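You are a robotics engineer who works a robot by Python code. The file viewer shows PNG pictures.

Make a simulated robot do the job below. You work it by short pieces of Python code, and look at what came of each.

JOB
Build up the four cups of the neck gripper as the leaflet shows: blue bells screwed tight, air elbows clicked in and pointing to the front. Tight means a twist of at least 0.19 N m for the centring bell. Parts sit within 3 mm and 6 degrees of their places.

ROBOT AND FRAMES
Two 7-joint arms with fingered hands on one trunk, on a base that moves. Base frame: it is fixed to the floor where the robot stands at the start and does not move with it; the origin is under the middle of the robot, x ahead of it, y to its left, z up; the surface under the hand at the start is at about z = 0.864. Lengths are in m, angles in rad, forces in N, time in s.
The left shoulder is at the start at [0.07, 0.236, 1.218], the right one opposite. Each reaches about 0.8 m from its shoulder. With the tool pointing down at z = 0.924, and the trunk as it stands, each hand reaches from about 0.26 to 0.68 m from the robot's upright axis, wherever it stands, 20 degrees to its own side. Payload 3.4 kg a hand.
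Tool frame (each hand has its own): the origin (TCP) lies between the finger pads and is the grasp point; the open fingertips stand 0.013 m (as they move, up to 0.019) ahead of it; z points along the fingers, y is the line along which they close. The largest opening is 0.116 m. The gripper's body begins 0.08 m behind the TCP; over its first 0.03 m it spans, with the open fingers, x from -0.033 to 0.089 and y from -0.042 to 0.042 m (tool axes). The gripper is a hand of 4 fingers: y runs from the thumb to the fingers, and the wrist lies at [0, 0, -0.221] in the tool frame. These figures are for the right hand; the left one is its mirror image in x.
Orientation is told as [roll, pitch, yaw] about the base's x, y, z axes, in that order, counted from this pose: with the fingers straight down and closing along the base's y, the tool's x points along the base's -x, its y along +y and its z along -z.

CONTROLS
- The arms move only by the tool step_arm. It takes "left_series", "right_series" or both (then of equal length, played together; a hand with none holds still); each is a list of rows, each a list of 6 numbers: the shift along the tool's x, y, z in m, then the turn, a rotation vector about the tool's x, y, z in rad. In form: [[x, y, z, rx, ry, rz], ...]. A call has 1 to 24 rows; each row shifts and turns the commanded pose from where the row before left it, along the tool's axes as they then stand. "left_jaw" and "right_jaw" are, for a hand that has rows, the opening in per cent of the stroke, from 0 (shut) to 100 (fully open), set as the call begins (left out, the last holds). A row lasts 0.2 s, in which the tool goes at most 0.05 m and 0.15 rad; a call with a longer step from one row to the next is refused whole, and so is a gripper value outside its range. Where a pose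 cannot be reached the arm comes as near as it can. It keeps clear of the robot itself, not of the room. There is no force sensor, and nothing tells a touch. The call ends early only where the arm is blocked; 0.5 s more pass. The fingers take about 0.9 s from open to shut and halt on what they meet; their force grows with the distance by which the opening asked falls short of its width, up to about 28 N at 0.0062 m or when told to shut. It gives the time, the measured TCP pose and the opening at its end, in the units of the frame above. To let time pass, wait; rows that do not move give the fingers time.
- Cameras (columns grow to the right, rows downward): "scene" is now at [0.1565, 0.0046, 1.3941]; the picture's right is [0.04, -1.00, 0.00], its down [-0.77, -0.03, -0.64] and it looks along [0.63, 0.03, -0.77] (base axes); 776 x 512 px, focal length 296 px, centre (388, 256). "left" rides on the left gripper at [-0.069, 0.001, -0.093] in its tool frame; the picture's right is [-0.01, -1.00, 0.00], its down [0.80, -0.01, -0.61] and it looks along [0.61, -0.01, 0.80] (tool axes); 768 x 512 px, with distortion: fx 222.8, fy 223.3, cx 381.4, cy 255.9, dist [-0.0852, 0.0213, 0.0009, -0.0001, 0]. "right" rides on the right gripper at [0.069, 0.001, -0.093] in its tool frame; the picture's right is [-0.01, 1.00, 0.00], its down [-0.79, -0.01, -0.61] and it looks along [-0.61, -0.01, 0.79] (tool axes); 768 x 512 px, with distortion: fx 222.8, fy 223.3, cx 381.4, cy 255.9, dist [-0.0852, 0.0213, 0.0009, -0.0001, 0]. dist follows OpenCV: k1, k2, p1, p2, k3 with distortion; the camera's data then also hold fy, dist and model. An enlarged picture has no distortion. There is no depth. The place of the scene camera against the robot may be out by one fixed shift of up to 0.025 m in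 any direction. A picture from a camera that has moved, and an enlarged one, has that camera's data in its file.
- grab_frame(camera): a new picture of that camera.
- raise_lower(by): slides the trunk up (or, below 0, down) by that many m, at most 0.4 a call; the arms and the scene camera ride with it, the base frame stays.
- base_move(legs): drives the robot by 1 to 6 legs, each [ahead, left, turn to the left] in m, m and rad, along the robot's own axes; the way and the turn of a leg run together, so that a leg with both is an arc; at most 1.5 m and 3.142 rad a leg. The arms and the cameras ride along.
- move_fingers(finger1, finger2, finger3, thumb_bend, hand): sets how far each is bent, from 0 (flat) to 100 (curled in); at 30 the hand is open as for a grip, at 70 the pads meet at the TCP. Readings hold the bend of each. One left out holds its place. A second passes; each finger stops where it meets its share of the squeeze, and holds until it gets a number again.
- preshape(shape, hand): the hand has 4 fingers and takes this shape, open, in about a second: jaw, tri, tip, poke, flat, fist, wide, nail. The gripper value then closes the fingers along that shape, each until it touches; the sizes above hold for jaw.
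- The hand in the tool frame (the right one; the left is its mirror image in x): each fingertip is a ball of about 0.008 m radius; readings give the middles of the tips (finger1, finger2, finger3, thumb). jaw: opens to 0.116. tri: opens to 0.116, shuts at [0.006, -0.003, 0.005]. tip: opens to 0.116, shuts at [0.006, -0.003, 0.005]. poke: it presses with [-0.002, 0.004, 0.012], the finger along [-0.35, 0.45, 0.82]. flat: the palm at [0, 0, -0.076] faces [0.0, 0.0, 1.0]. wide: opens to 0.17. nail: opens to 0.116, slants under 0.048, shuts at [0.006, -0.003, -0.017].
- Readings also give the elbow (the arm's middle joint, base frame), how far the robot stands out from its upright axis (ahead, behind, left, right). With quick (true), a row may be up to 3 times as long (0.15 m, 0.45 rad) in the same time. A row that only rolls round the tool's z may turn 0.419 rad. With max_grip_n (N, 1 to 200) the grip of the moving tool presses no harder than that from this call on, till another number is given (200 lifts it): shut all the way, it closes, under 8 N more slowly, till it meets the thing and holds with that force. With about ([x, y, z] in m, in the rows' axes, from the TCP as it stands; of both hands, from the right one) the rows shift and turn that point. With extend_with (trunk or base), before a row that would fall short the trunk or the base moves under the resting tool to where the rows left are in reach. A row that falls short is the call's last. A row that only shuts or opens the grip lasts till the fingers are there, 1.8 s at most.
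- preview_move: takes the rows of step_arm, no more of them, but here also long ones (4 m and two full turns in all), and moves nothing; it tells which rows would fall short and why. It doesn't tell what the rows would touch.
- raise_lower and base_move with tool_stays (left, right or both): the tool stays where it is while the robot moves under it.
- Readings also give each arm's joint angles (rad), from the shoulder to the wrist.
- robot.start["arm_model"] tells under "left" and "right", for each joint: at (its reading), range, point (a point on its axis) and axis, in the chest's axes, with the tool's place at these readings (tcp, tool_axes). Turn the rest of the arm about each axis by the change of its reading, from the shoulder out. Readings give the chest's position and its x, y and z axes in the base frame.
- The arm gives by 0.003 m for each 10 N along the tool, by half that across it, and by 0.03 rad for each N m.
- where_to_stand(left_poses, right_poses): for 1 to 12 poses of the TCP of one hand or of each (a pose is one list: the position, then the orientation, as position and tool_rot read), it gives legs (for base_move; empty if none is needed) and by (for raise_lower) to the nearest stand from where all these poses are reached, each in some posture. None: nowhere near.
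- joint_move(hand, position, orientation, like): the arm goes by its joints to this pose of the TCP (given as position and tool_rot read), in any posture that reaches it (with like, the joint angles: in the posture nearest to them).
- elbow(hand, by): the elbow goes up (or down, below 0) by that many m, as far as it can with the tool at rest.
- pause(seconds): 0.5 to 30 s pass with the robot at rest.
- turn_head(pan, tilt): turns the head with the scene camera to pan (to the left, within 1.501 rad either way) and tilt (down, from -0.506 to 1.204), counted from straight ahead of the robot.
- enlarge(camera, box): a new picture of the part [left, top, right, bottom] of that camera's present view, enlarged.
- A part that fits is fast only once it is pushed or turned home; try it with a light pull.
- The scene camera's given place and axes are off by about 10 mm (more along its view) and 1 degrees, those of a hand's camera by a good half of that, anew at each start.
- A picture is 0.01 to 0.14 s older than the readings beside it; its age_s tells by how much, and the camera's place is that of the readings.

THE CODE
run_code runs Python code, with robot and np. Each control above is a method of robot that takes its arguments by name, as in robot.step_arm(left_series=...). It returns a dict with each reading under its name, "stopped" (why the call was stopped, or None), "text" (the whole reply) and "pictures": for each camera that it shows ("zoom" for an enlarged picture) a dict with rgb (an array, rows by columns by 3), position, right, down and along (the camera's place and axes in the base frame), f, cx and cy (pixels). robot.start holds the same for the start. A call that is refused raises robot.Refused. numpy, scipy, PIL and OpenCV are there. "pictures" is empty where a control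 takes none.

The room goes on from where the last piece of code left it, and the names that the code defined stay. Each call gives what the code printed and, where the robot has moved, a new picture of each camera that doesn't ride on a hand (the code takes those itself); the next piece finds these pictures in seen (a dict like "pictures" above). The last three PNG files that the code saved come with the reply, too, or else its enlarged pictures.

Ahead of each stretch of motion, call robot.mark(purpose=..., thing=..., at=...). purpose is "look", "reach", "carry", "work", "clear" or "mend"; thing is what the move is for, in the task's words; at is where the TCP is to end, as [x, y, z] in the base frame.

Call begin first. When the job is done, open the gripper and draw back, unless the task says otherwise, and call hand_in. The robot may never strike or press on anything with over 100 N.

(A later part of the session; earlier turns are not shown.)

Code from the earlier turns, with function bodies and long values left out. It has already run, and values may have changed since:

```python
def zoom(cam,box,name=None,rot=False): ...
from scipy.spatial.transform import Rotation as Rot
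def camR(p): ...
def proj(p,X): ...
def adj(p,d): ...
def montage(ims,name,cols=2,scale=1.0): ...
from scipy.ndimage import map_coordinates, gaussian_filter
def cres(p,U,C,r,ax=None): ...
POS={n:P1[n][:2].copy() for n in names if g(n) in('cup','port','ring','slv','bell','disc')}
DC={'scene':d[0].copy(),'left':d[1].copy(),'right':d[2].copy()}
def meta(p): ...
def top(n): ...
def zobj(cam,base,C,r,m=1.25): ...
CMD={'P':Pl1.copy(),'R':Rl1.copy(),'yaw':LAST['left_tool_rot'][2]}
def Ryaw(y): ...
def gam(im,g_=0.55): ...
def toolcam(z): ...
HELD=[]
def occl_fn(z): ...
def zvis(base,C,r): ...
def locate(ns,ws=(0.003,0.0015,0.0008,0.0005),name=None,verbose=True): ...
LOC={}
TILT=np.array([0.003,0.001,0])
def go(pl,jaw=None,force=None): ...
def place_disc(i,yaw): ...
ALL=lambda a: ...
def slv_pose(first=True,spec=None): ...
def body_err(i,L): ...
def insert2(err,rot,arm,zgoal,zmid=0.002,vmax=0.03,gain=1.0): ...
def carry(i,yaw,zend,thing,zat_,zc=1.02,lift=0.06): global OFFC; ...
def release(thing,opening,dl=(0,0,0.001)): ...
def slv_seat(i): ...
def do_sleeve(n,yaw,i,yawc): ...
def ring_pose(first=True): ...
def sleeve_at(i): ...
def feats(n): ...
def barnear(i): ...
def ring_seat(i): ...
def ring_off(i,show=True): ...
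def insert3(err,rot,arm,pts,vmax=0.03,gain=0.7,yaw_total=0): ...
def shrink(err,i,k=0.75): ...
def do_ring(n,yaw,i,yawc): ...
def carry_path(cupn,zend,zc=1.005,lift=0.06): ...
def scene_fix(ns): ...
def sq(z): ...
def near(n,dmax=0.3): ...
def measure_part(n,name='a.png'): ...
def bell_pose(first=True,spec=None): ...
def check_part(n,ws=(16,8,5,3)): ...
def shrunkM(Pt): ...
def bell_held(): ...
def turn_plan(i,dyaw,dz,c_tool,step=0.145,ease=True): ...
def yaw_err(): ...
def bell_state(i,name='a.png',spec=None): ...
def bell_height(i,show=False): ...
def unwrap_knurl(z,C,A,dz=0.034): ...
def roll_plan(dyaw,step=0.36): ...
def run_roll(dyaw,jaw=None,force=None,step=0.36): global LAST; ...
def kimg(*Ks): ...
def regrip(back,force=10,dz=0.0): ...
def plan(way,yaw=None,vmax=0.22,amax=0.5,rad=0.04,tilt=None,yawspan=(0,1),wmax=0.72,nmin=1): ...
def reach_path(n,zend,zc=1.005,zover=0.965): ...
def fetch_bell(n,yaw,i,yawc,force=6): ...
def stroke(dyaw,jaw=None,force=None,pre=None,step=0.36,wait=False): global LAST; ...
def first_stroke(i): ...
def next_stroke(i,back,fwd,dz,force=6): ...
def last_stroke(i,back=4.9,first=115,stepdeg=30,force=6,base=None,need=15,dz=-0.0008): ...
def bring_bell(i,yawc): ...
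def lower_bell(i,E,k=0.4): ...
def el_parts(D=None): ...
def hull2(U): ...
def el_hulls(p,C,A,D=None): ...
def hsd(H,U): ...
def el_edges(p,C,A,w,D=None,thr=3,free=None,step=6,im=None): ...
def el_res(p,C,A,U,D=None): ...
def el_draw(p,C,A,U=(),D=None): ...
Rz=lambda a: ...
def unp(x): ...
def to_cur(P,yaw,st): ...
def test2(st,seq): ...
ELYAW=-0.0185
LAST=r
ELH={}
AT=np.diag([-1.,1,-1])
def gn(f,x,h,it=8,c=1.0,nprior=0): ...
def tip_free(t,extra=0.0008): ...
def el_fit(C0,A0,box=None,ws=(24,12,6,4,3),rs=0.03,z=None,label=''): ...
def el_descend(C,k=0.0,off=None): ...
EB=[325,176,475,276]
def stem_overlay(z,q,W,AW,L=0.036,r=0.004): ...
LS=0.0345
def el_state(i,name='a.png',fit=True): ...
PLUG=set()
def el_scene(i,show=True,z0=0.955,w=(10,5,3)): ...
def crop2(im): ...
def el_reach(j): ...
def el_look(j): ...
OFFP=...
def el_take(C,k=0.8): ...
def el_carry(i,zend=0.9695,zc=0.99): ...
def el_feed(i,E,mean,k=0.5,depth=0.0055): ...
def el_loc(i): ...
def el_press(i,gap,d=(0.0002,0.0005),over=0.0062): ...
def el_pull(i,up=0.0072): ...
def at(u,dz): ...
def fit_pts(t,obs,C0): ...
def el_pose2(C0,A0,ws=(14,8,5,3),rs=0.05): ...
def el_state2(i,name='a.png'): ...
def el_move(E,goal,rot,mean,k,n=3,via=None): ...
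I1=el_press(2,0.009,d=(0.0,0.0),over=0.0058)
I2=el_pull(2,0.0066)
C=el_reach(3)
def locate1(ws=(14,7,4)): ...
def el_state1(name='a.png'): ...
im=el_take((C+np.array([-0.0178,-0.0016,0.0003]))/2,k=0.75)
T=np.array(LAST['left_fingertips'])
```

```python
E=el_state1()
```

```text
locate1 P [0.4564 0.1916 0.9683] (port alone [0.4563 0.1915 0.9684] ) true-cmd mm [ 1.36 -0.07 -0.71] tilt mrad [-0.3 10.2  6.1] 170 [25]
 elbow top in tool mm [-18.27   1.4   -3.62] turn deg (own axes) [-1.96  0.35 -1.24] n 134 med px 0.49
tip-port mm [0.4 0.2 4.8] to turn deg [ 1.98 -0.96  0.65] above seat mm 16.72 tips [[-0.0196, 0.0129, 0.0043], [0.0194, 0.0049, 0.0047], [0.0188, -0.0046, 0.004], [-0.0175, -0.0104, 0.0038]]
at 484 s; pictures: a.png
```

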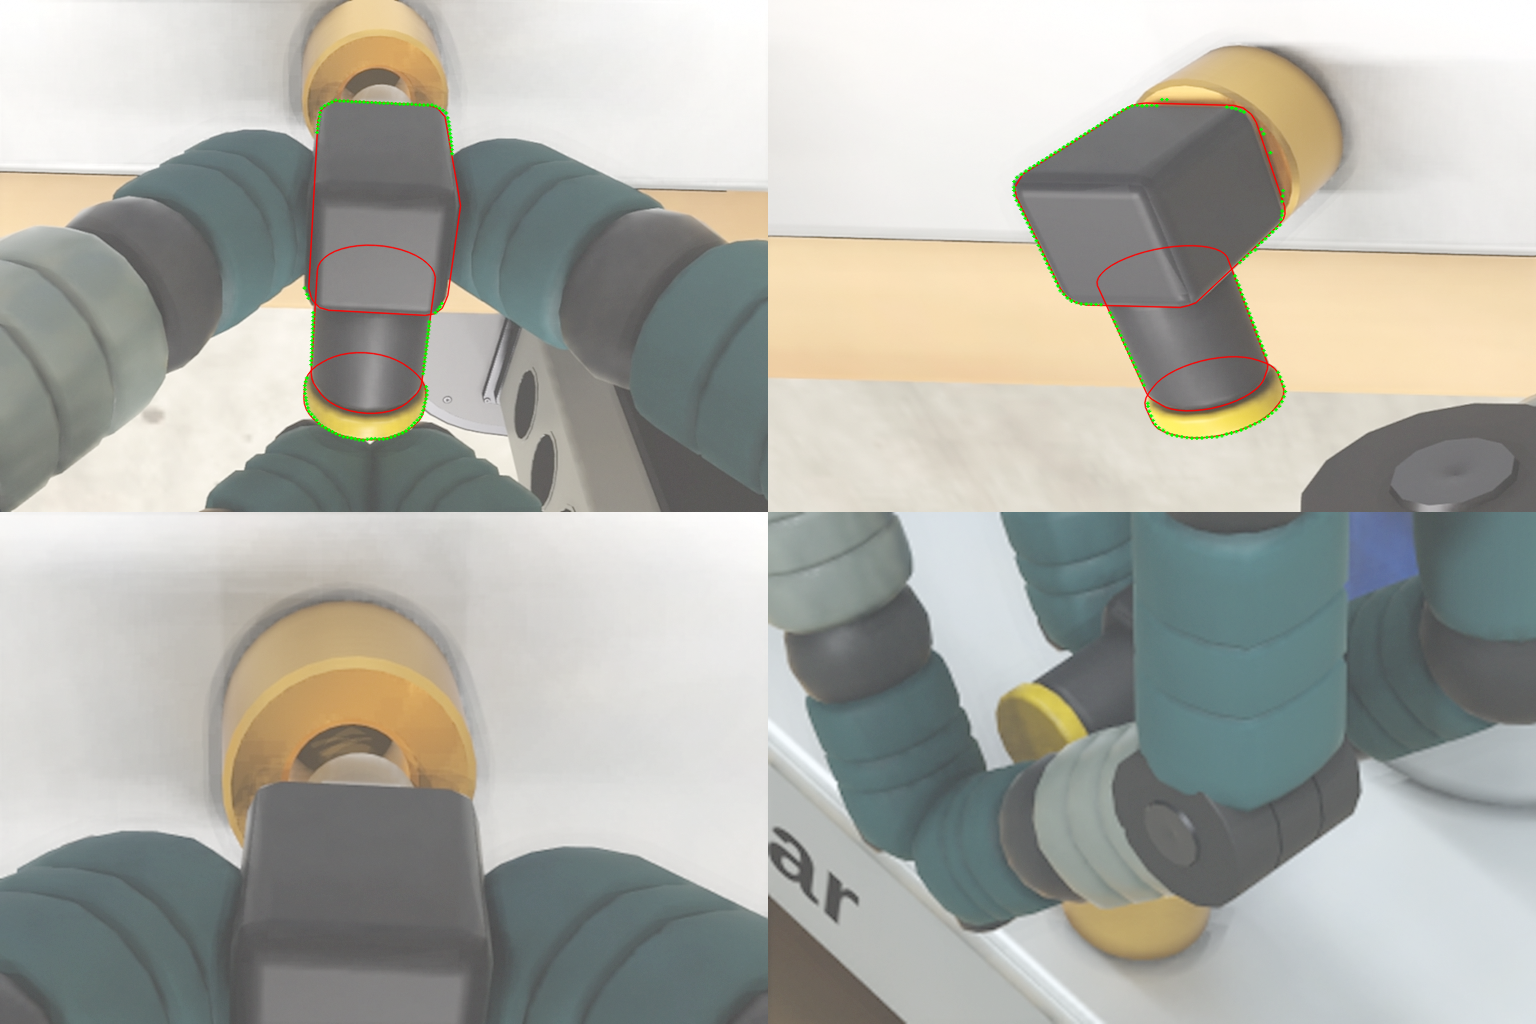

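```python
robot.mark(purpose='work',thing='air elbow',at=[float(POS['port1'][0]-0.0183),float(POS['port1'][1]),0.951])
el_move(E,(-0.0003,-0.0001,0.0012),np.radians([1.6,-0.6,0.5]),np.array([0.0006,-0.0004,-0.0007]),0.6,n=3)
E=el_state1()
```

```text
t 485.4 P [0.4555 0.1891 0.9646] err mm [ 1.  -1.4 -0.6] mrad [-5.7 -2.4 10.7] grip 0.006 q [1.271, 1.616, -1.377, 2.278, -1.651, 1.496, -0.766] stopped None
locate1 P [0.4552 0.1904 0.9646] (port alone [0.455  0.1903 0.9642] ) true-cmd mm [ 0.76 -0.15 -0.54] tilt mrad [22.7 -2.   7.8] 175 [25]
 elbow top in tool mm [-18.16   1.48  -3.74] turn deg (own axes) [-2.7  -0.03 -0.8 ] n 132 med px 0.38
tip-port mm [-0.27 -0.47  1.52] to turn deg [ 1.4   0.12 -0.38] above seat mm 13.45 tips [[-0.0196, 0.0129, 0.0043], [0.0194, 0.0049, 0.0047], [0.0188, -0.0046, 0.004], [-0.0175, -0.0104, 0.0038]]
at 485 s; pictures: scene, a.png
```

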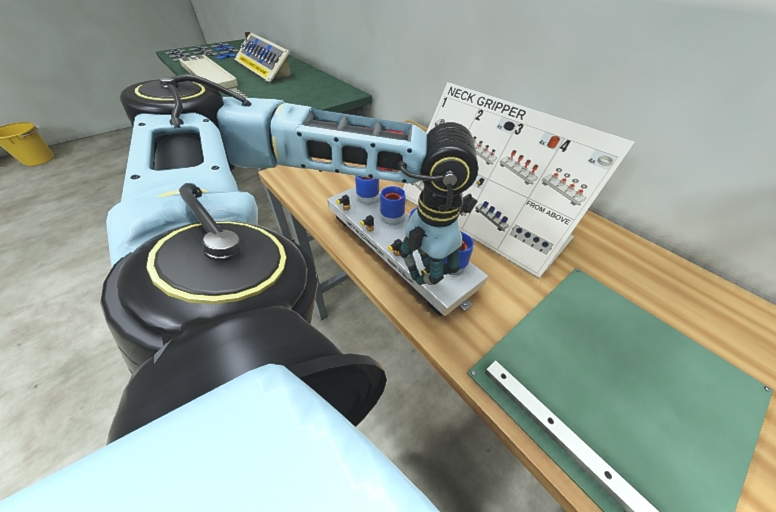

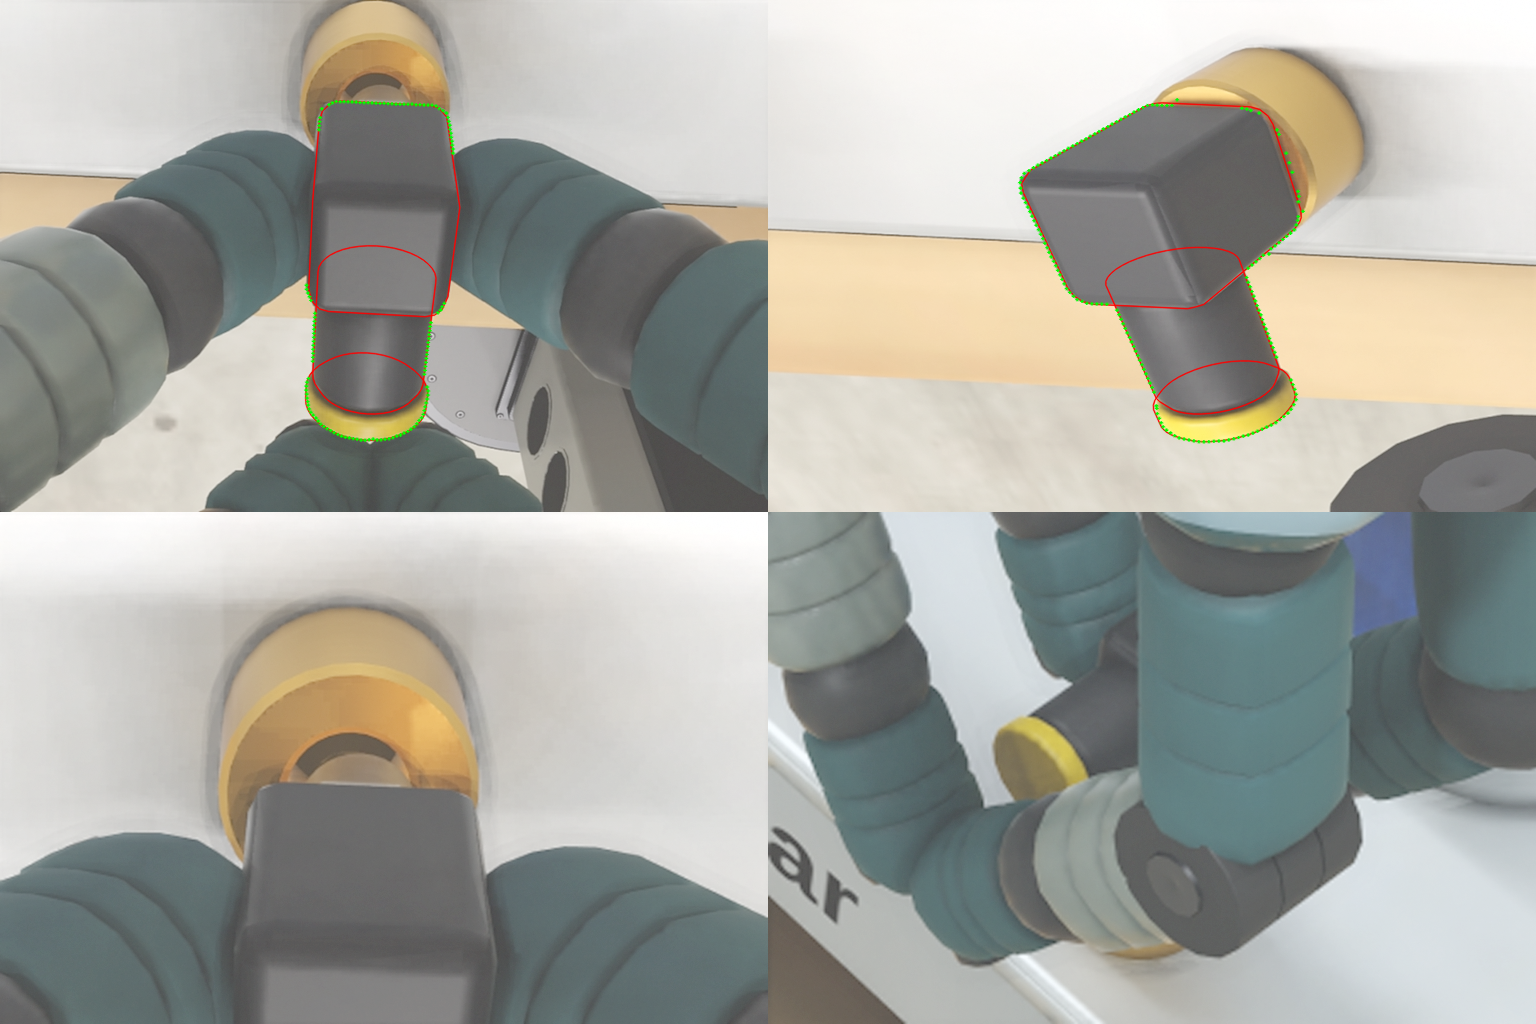

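```python
el_move(E,(-0.0003,0.0,-0.0032),np.radians([0.5,0,0]),np.array([0.0006,-0.0004,-0.0007]),0.4,n=3,via=[(1,0.15),(1,0.6),(1,1)])
E=el_state1()
```

```text
t 486.5 P [0.456  0.1885 0.9605] err mm [ 1.5 -2.3 -0. ] mrad [-7.4 -4.5  7.7] grip 0.006 q [1.26, 1.618, -1.384, 2.279, -1.669, 1.484, -0.763] stopped None
locate1 P [0.455  0.1912 0.9604] (port alone [0.4548 0.1911 0.96  ] ) true-cmd mm [ 0.5   0.36 -0.16] tilt mrad [28.  -4.   8.1] 179 [25]
 elbow top in tool mm [-18.15   1.46  -3.82] turn deg (own axes) [-2.57  0.22 -0.79] n 131 med px 0.46
tip-port mm [-0.59  0.57 -2.64] to turn deg [ 0.96 -0.01 -0.41] above seat mm 9.31 tips [[-0.0196, 0.0129, 0.0043], [0.0194, 0.0049, 0.0047], [0.0188, -0.0046, 0.004], [-0.0175, -0.0104, 0.0038]]
at 487 s; pictures: scene, a.png
```

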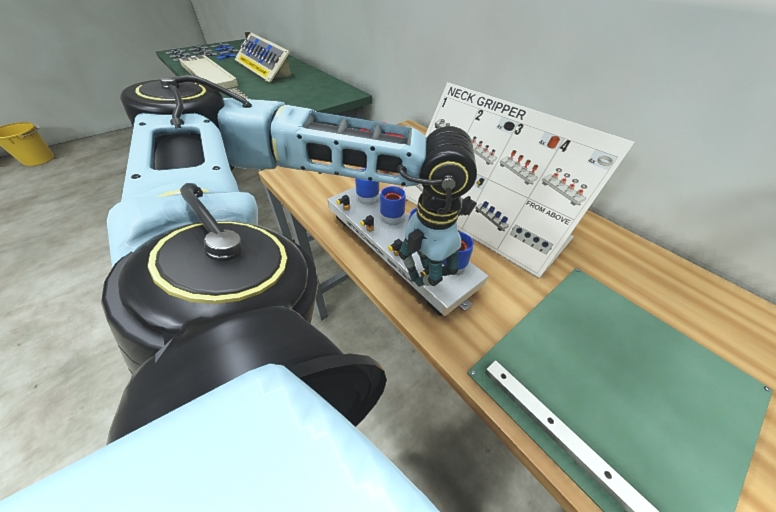

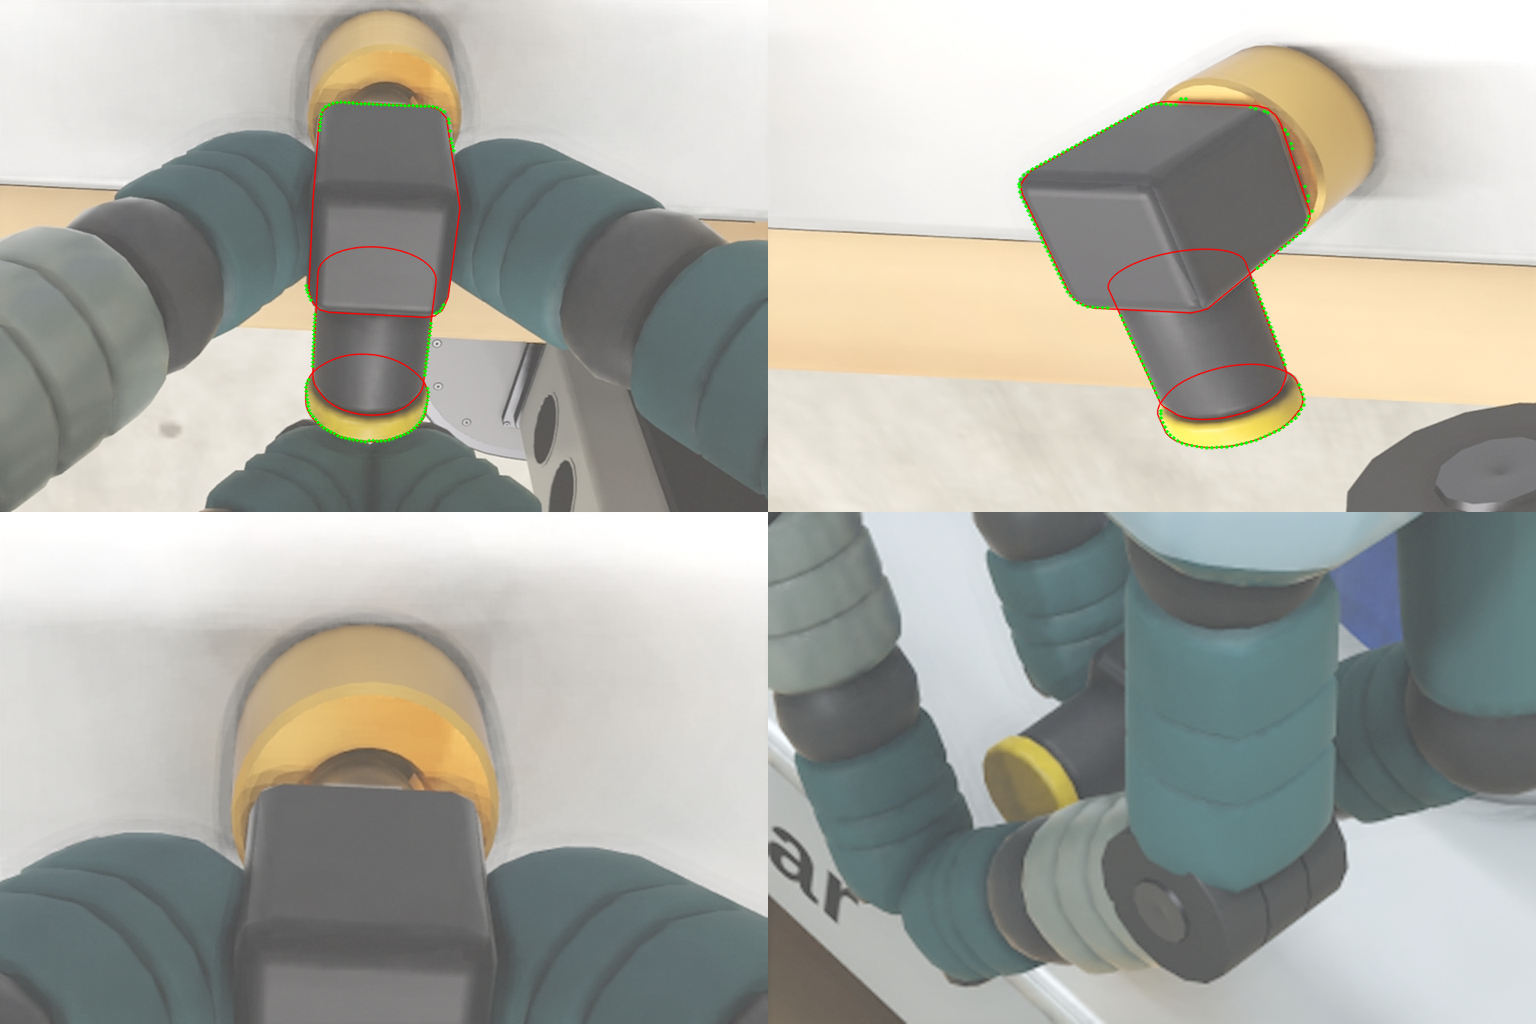

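```python
def el_loc(i):
    if i==1: locate1()
    else: locate(['port%d'%k for k in (i-1,i-2,i+1) if 1<=k<=4 and k not in PLUG])
I1=el_press(1,0.0093,d=(0.0004,-0.0004),over=0.0058)
montage(I1,'a.png')
```

```text
t 488.2 P [0.4551 0.1899 0.9497] err mm [ 0.2 -0.5  4.3] mrad [ 0.6 -8.5  8.7] grip 0.0055 q [1.237, 1.606, -1.4, 2.274, -1.702, 1.457, -0.752] stopped None
[[-0.0196, 0.0129, 0.0043], [0.0194, 0.0049, 0.0047], [0.0188, -0.0046, 0.004], [-0.0175, -0.0104, 0.0038]]
locate1 P [0.4551 0.1902 0.9496] (port alone [0.455  0.1901 0.9494] ) true-cmd mm [ 0.26 -0.22  4.19] tilt mrad [34.4 -9.5  8.2] 207 [19]
at 488 s; pictures: scene, a.png
```

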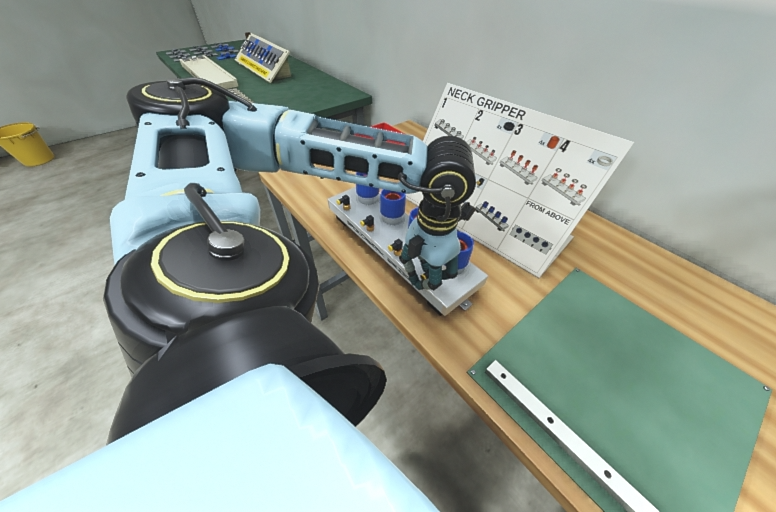

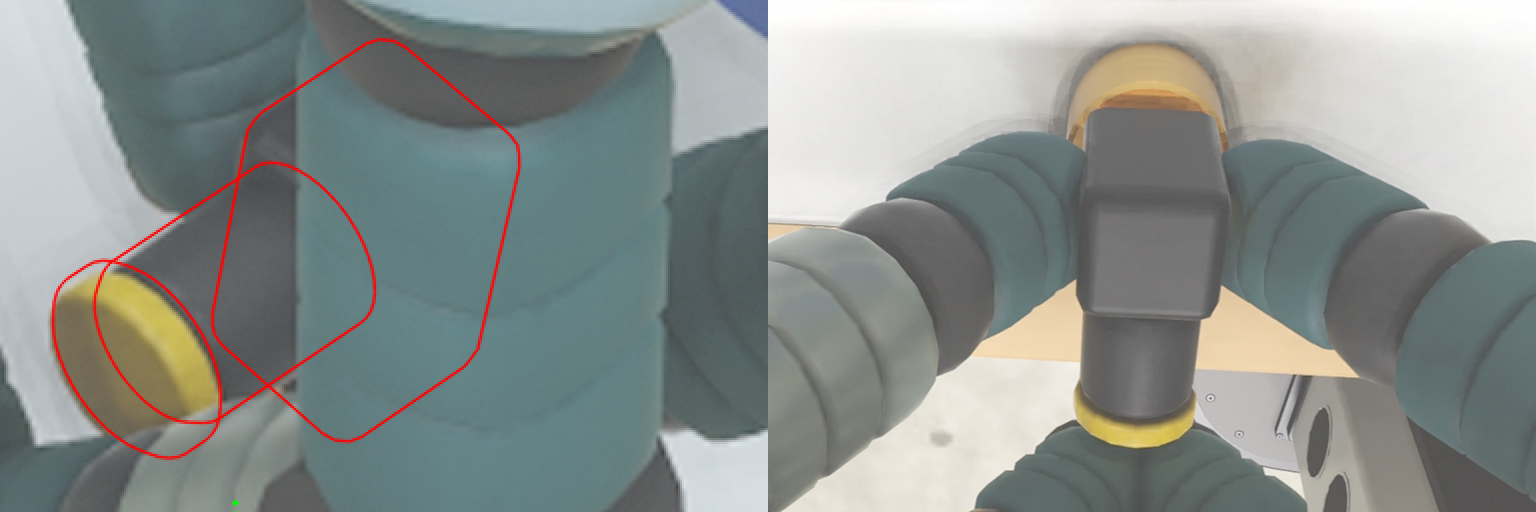

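```python
I2=el_pull(1,0.0078)
montage(I1+I2,'a.png')
```

```text
t 489.2 P [0.4554 0.1902 0.9517] err mm [ 0.5 -0.2 -1.5] mrad [-4.4  1.5  3.7] grip 0.005 q [1.239, 1.604, -1.393, 2.271, -1.688, 1.471, -0.759] stopped None
[[-0.0196, 0.0129, 0.0043], [0.0194, 0.0049, 0.0047], [0.0188, -0.0046, 0.004], [-0.0177, -0.0119, 0.0054]]
locate1 P [0.4553 0.1907 0.9512] (port alone [0.4556 0.1907 0.9521] ) true-cmd mm [ 0.42  0.31 -2.03] tilt mrad [35.2  1.1  5.2] 200 [21]
at 489 s; pictures: scene, a.png
```

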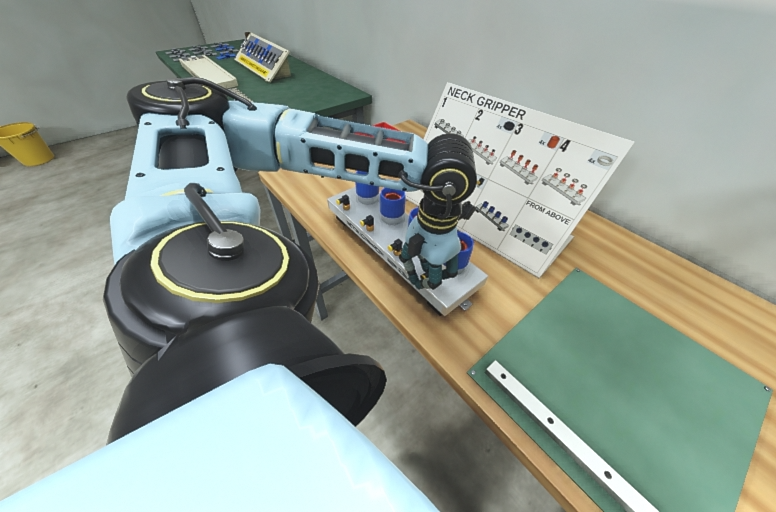

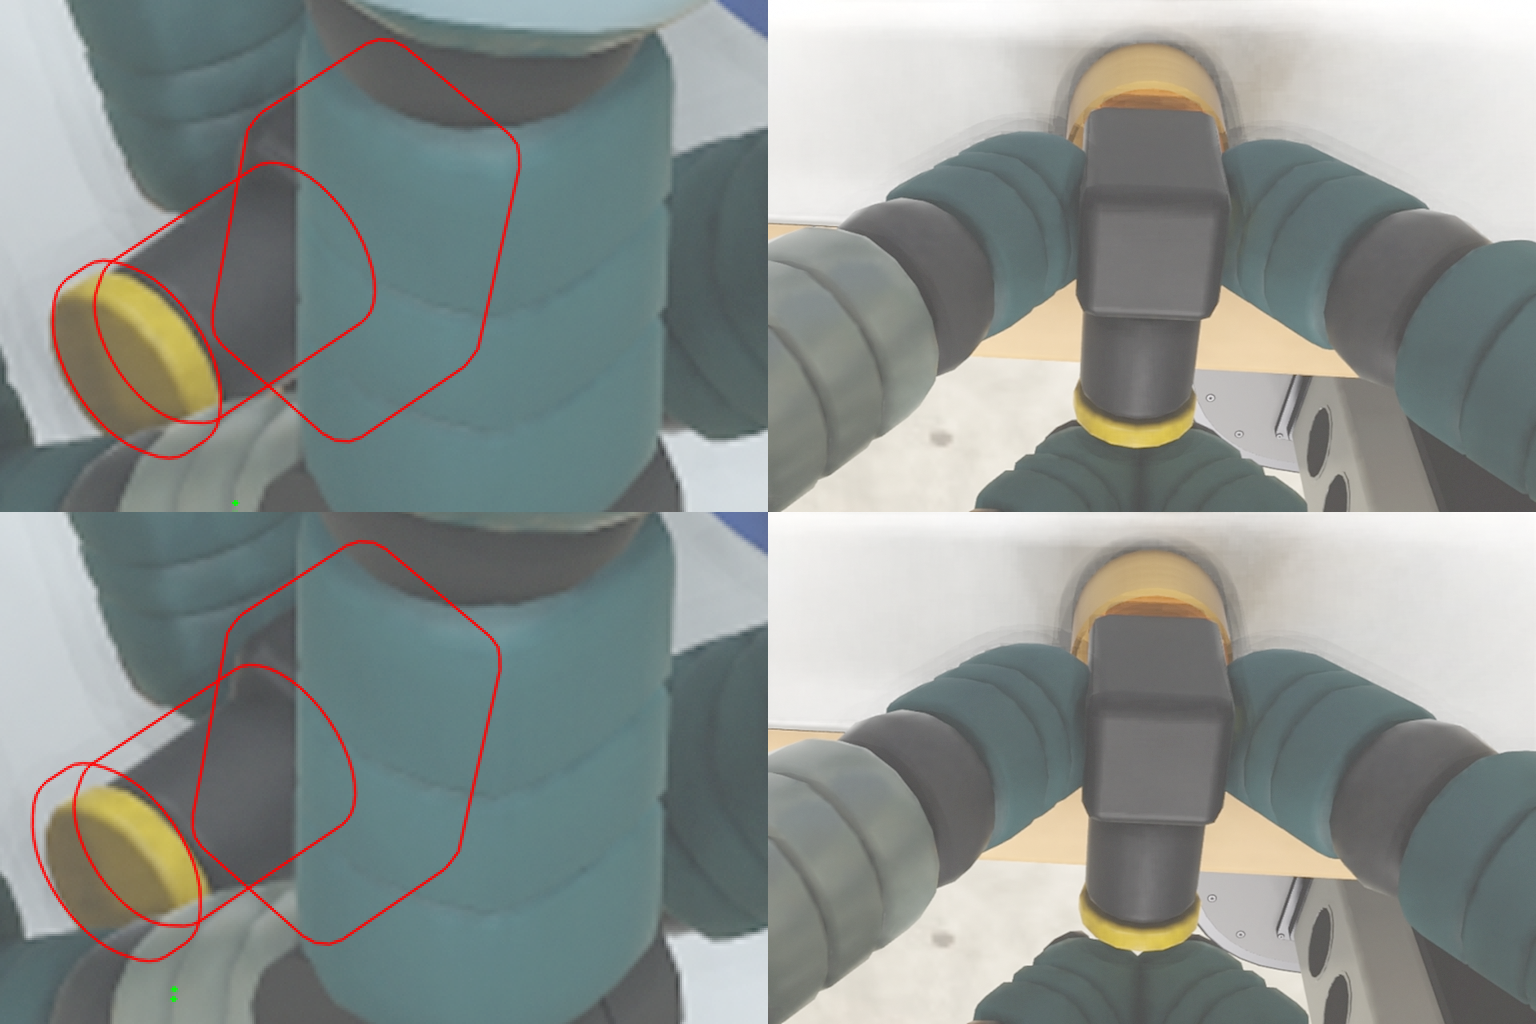

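```python
release('air elbow',0.028,dl=(0,0,0)); PLUG.add(1); HELD[:]=[]; print(locate1() is None)
p0=CMD['P'].copy(); tg=np.array([0.44,0.10,1.07])
robot.mark(purpose='clear',thing='air elbow',at=[*map(float,tg)])
go(plan([p0+[0,0,0.06],tg],yaw=CMD['yaw'],tilt=TILT,vmax=0.15,amax=0.25,rad=0.03),jaw=100)
b=robot.grab_frame(camera='left')['pictures']['left']
montage([b['rgb'],zoom('scene',[315,160,495,280])],'a.png')
```

```text
t 490.4 P [0.4554 0.1894 0.9526] err mm [ 0.5 -1.  -0.6] mrad [-1.4 -1.5  8.7] grip 0.0292 q [1.243, 1.607, -1.389, 2.274, -1.686, 1.473, -0.757] stopped None
locate1 P [0.4552 0.1916 0.9531] (port alone [0.4551 0.1915 0.9532] ) true-cmd mm [ 0.28  1.19 -0.1 ] tilt mrad [35.1 -1.3  7.4] 198 [25]
False
9 every row is in reach
t 492.7 P [0.4407 0.1001 1.0704] err mm [0.7 0.1 0.4] mrad [ 4.  -3.  10.7] grip 0.1147 q [1.508, 1.339, -1.218, 2.332, -1.384, 1.792, -0.421] stopped None
at 493 s; pictures: scene, a.png
```

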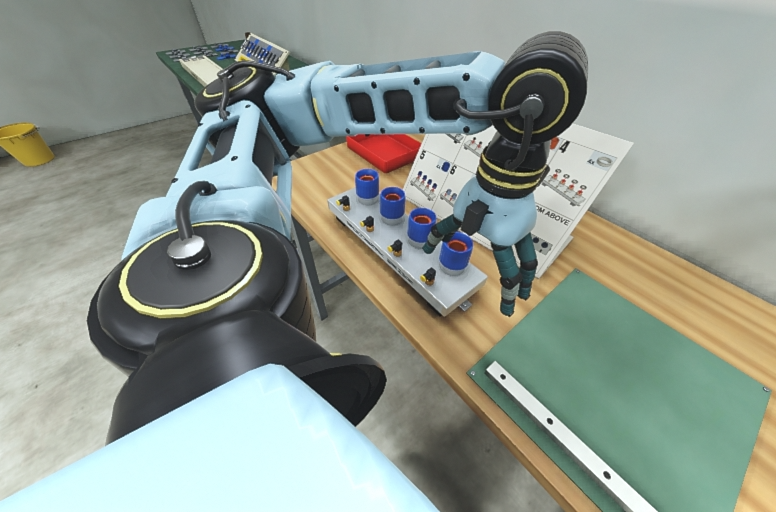

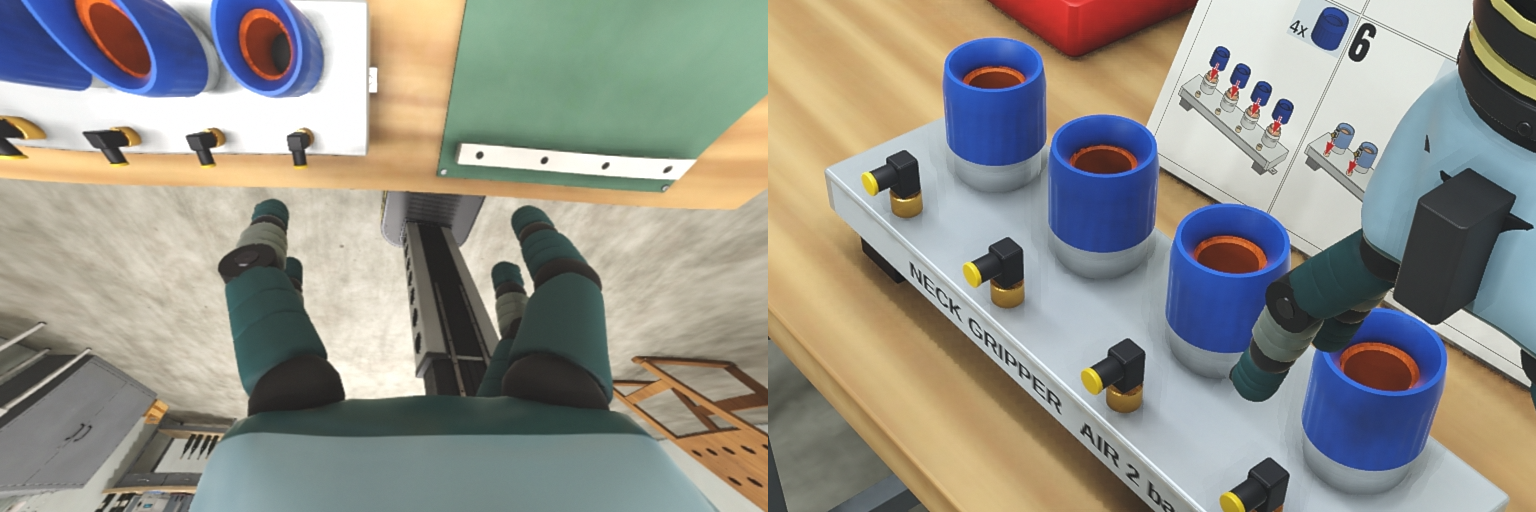

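```python
ims=[]
for i in (1,2,3,4):
    q,_=el_scene(i); v=np.array([0.955,ELYAW]); PA=lambda v:(np.r_[POS['port%d'%i],v[0]],Rz(v[1]))
    for w in (10,5,3):
        U=el_edges(q,*PA(v),w,thr=2,step=4); lo=proj(q,np.r_[POS['port%d'%i],0.938])[0,1]; U=U[(U[:,2]>0)|(U[:,1]<lo)]
        v,r=gn(lambda v:el_res(q,*PA(v),U),v,[2e-5,1e-3],c=max(1,w/4))
    print('elbow',i,'top z',round(v[0],4),'off front deg',round(np.degrees(v[1]-ELYAW),1),'med px',round(float(np.median(np.abs(r))),2)); ims.append(el_draw(q,*PA(v)))
montage(ims,'a.png')
ims=[]
for i in (1,2,3,4):
    h,im=bell_height(i); ims.append(im)
montage(ims,'b.png')
```

```text
elbow 1 top z 0.9546 off front deg 0.0 med px 1.05
elbow 2 top z 0.9545 off front deg -0.5 med px 0.7
elbow 3 top z 0.9545 off front deg -2.1 med px 0.62
elbow 4 top z 0.9546 off front deg -1.5 med px 0.82
scene: bell edge - rim mm -9.95 (foot 3.05 56 57 )
scene: bell edge - rim mm -10.03 (foot 3.07 45 45 )
scene: bell edge - rim mm -9.22 (foot 2.33 52 57 )
scene: bell edge - rim mm -9.4 (foot 2.48 51 56 )
at 493 s; pictures: a.png, b.png
```

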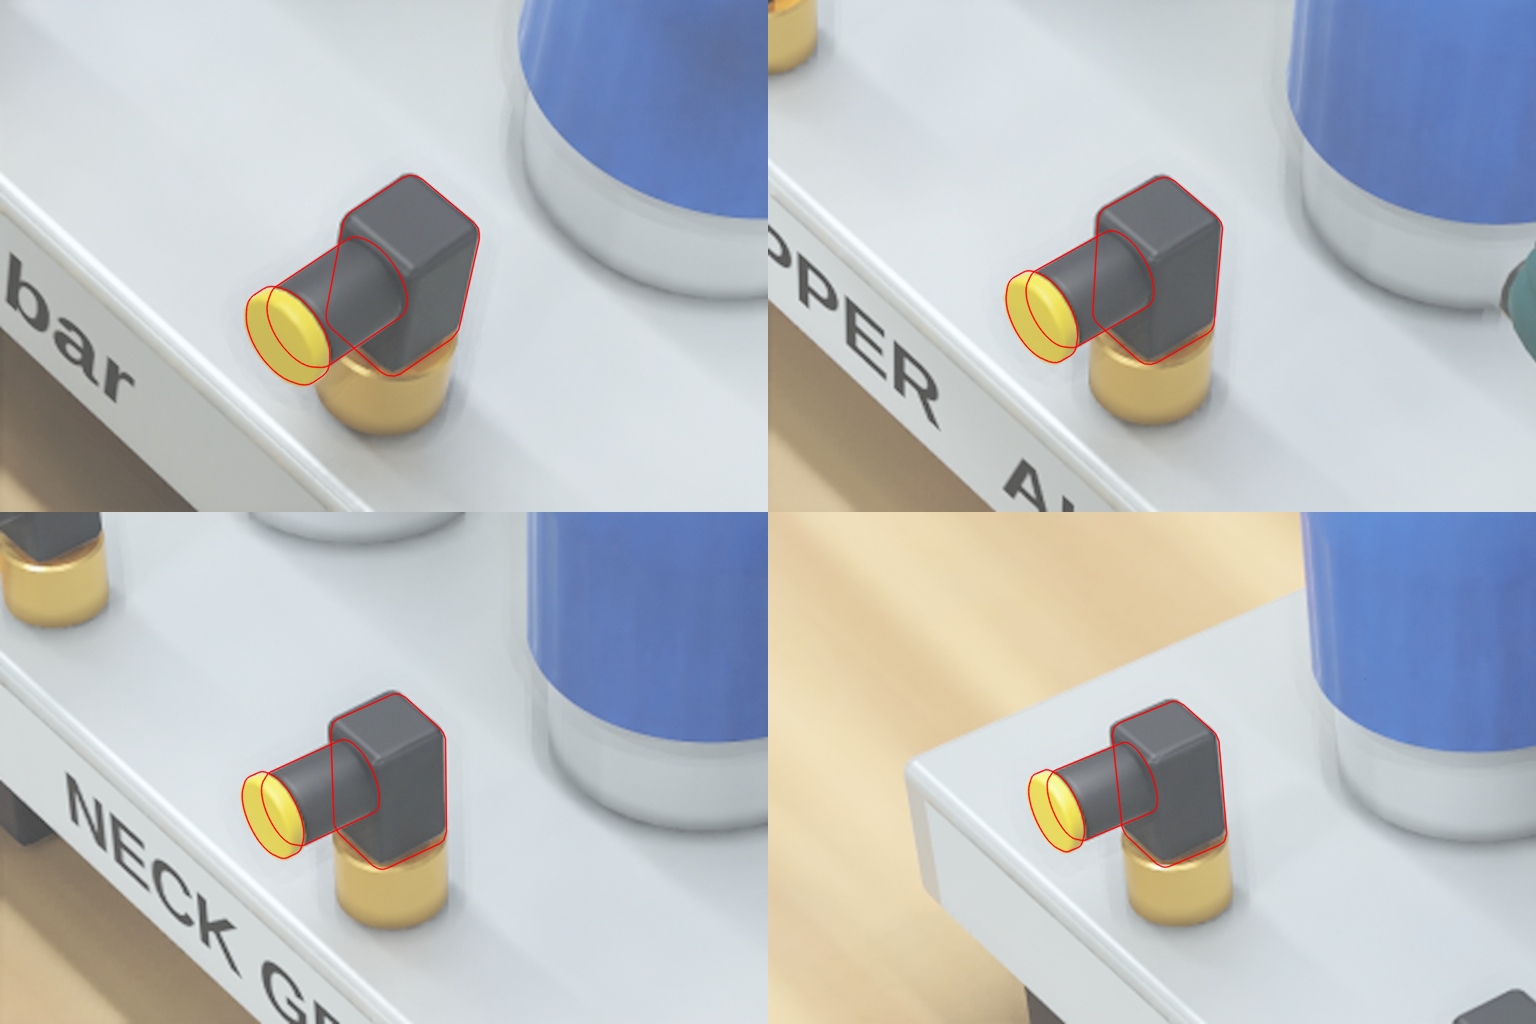

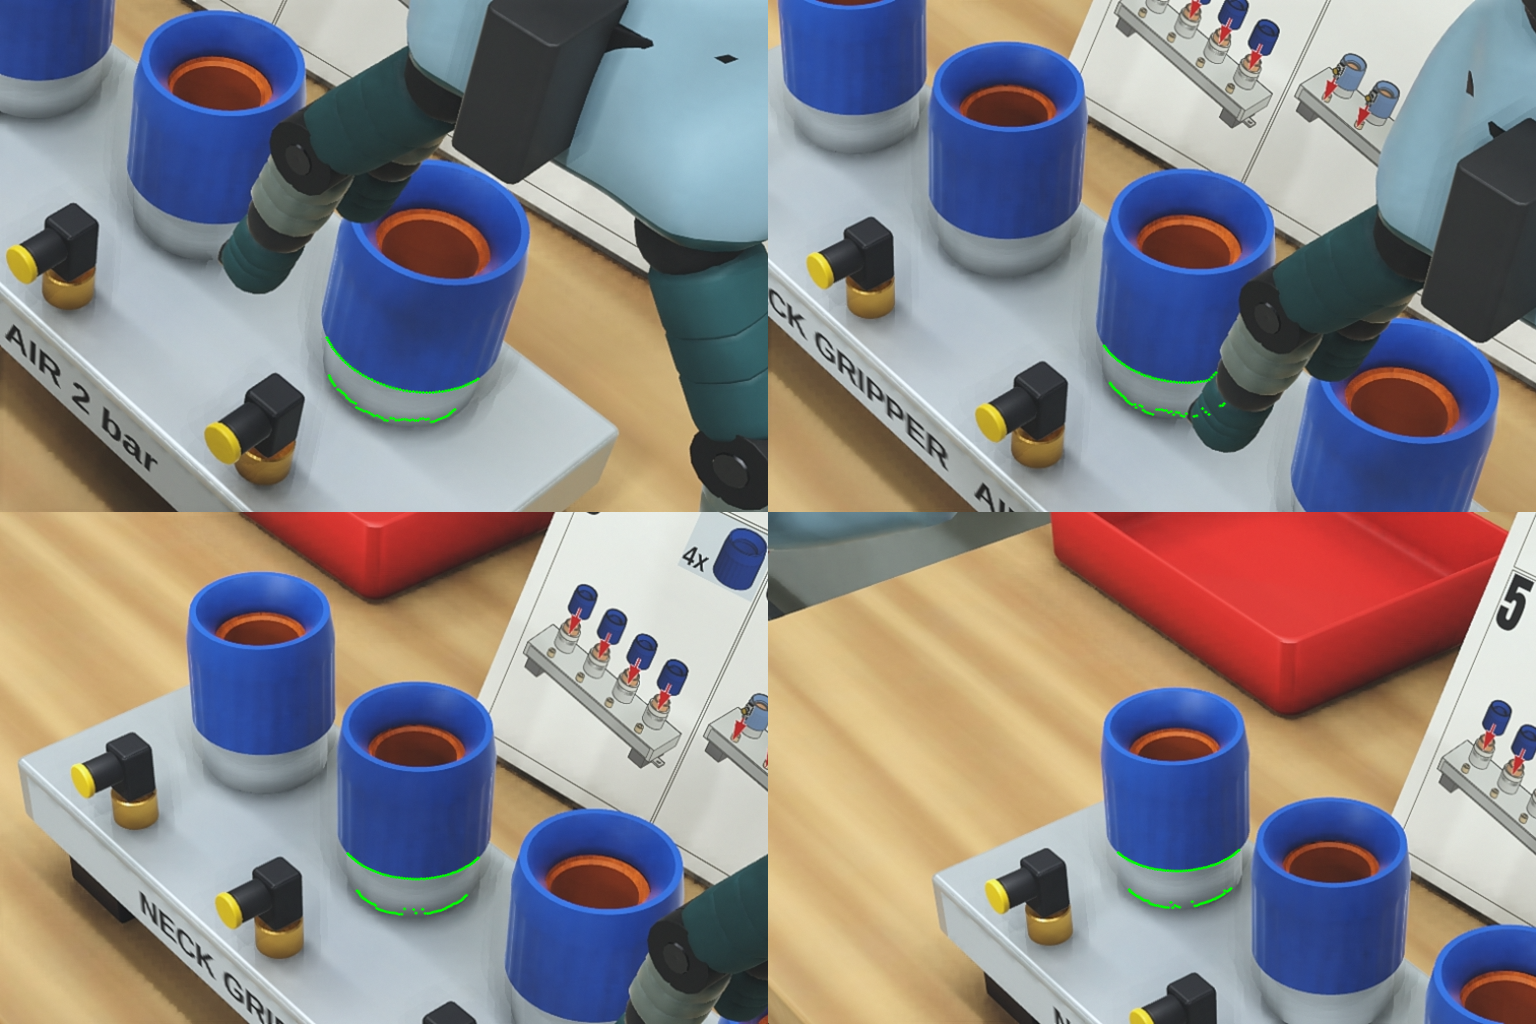

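Request:
hand_in()

```text
Handed in.
```

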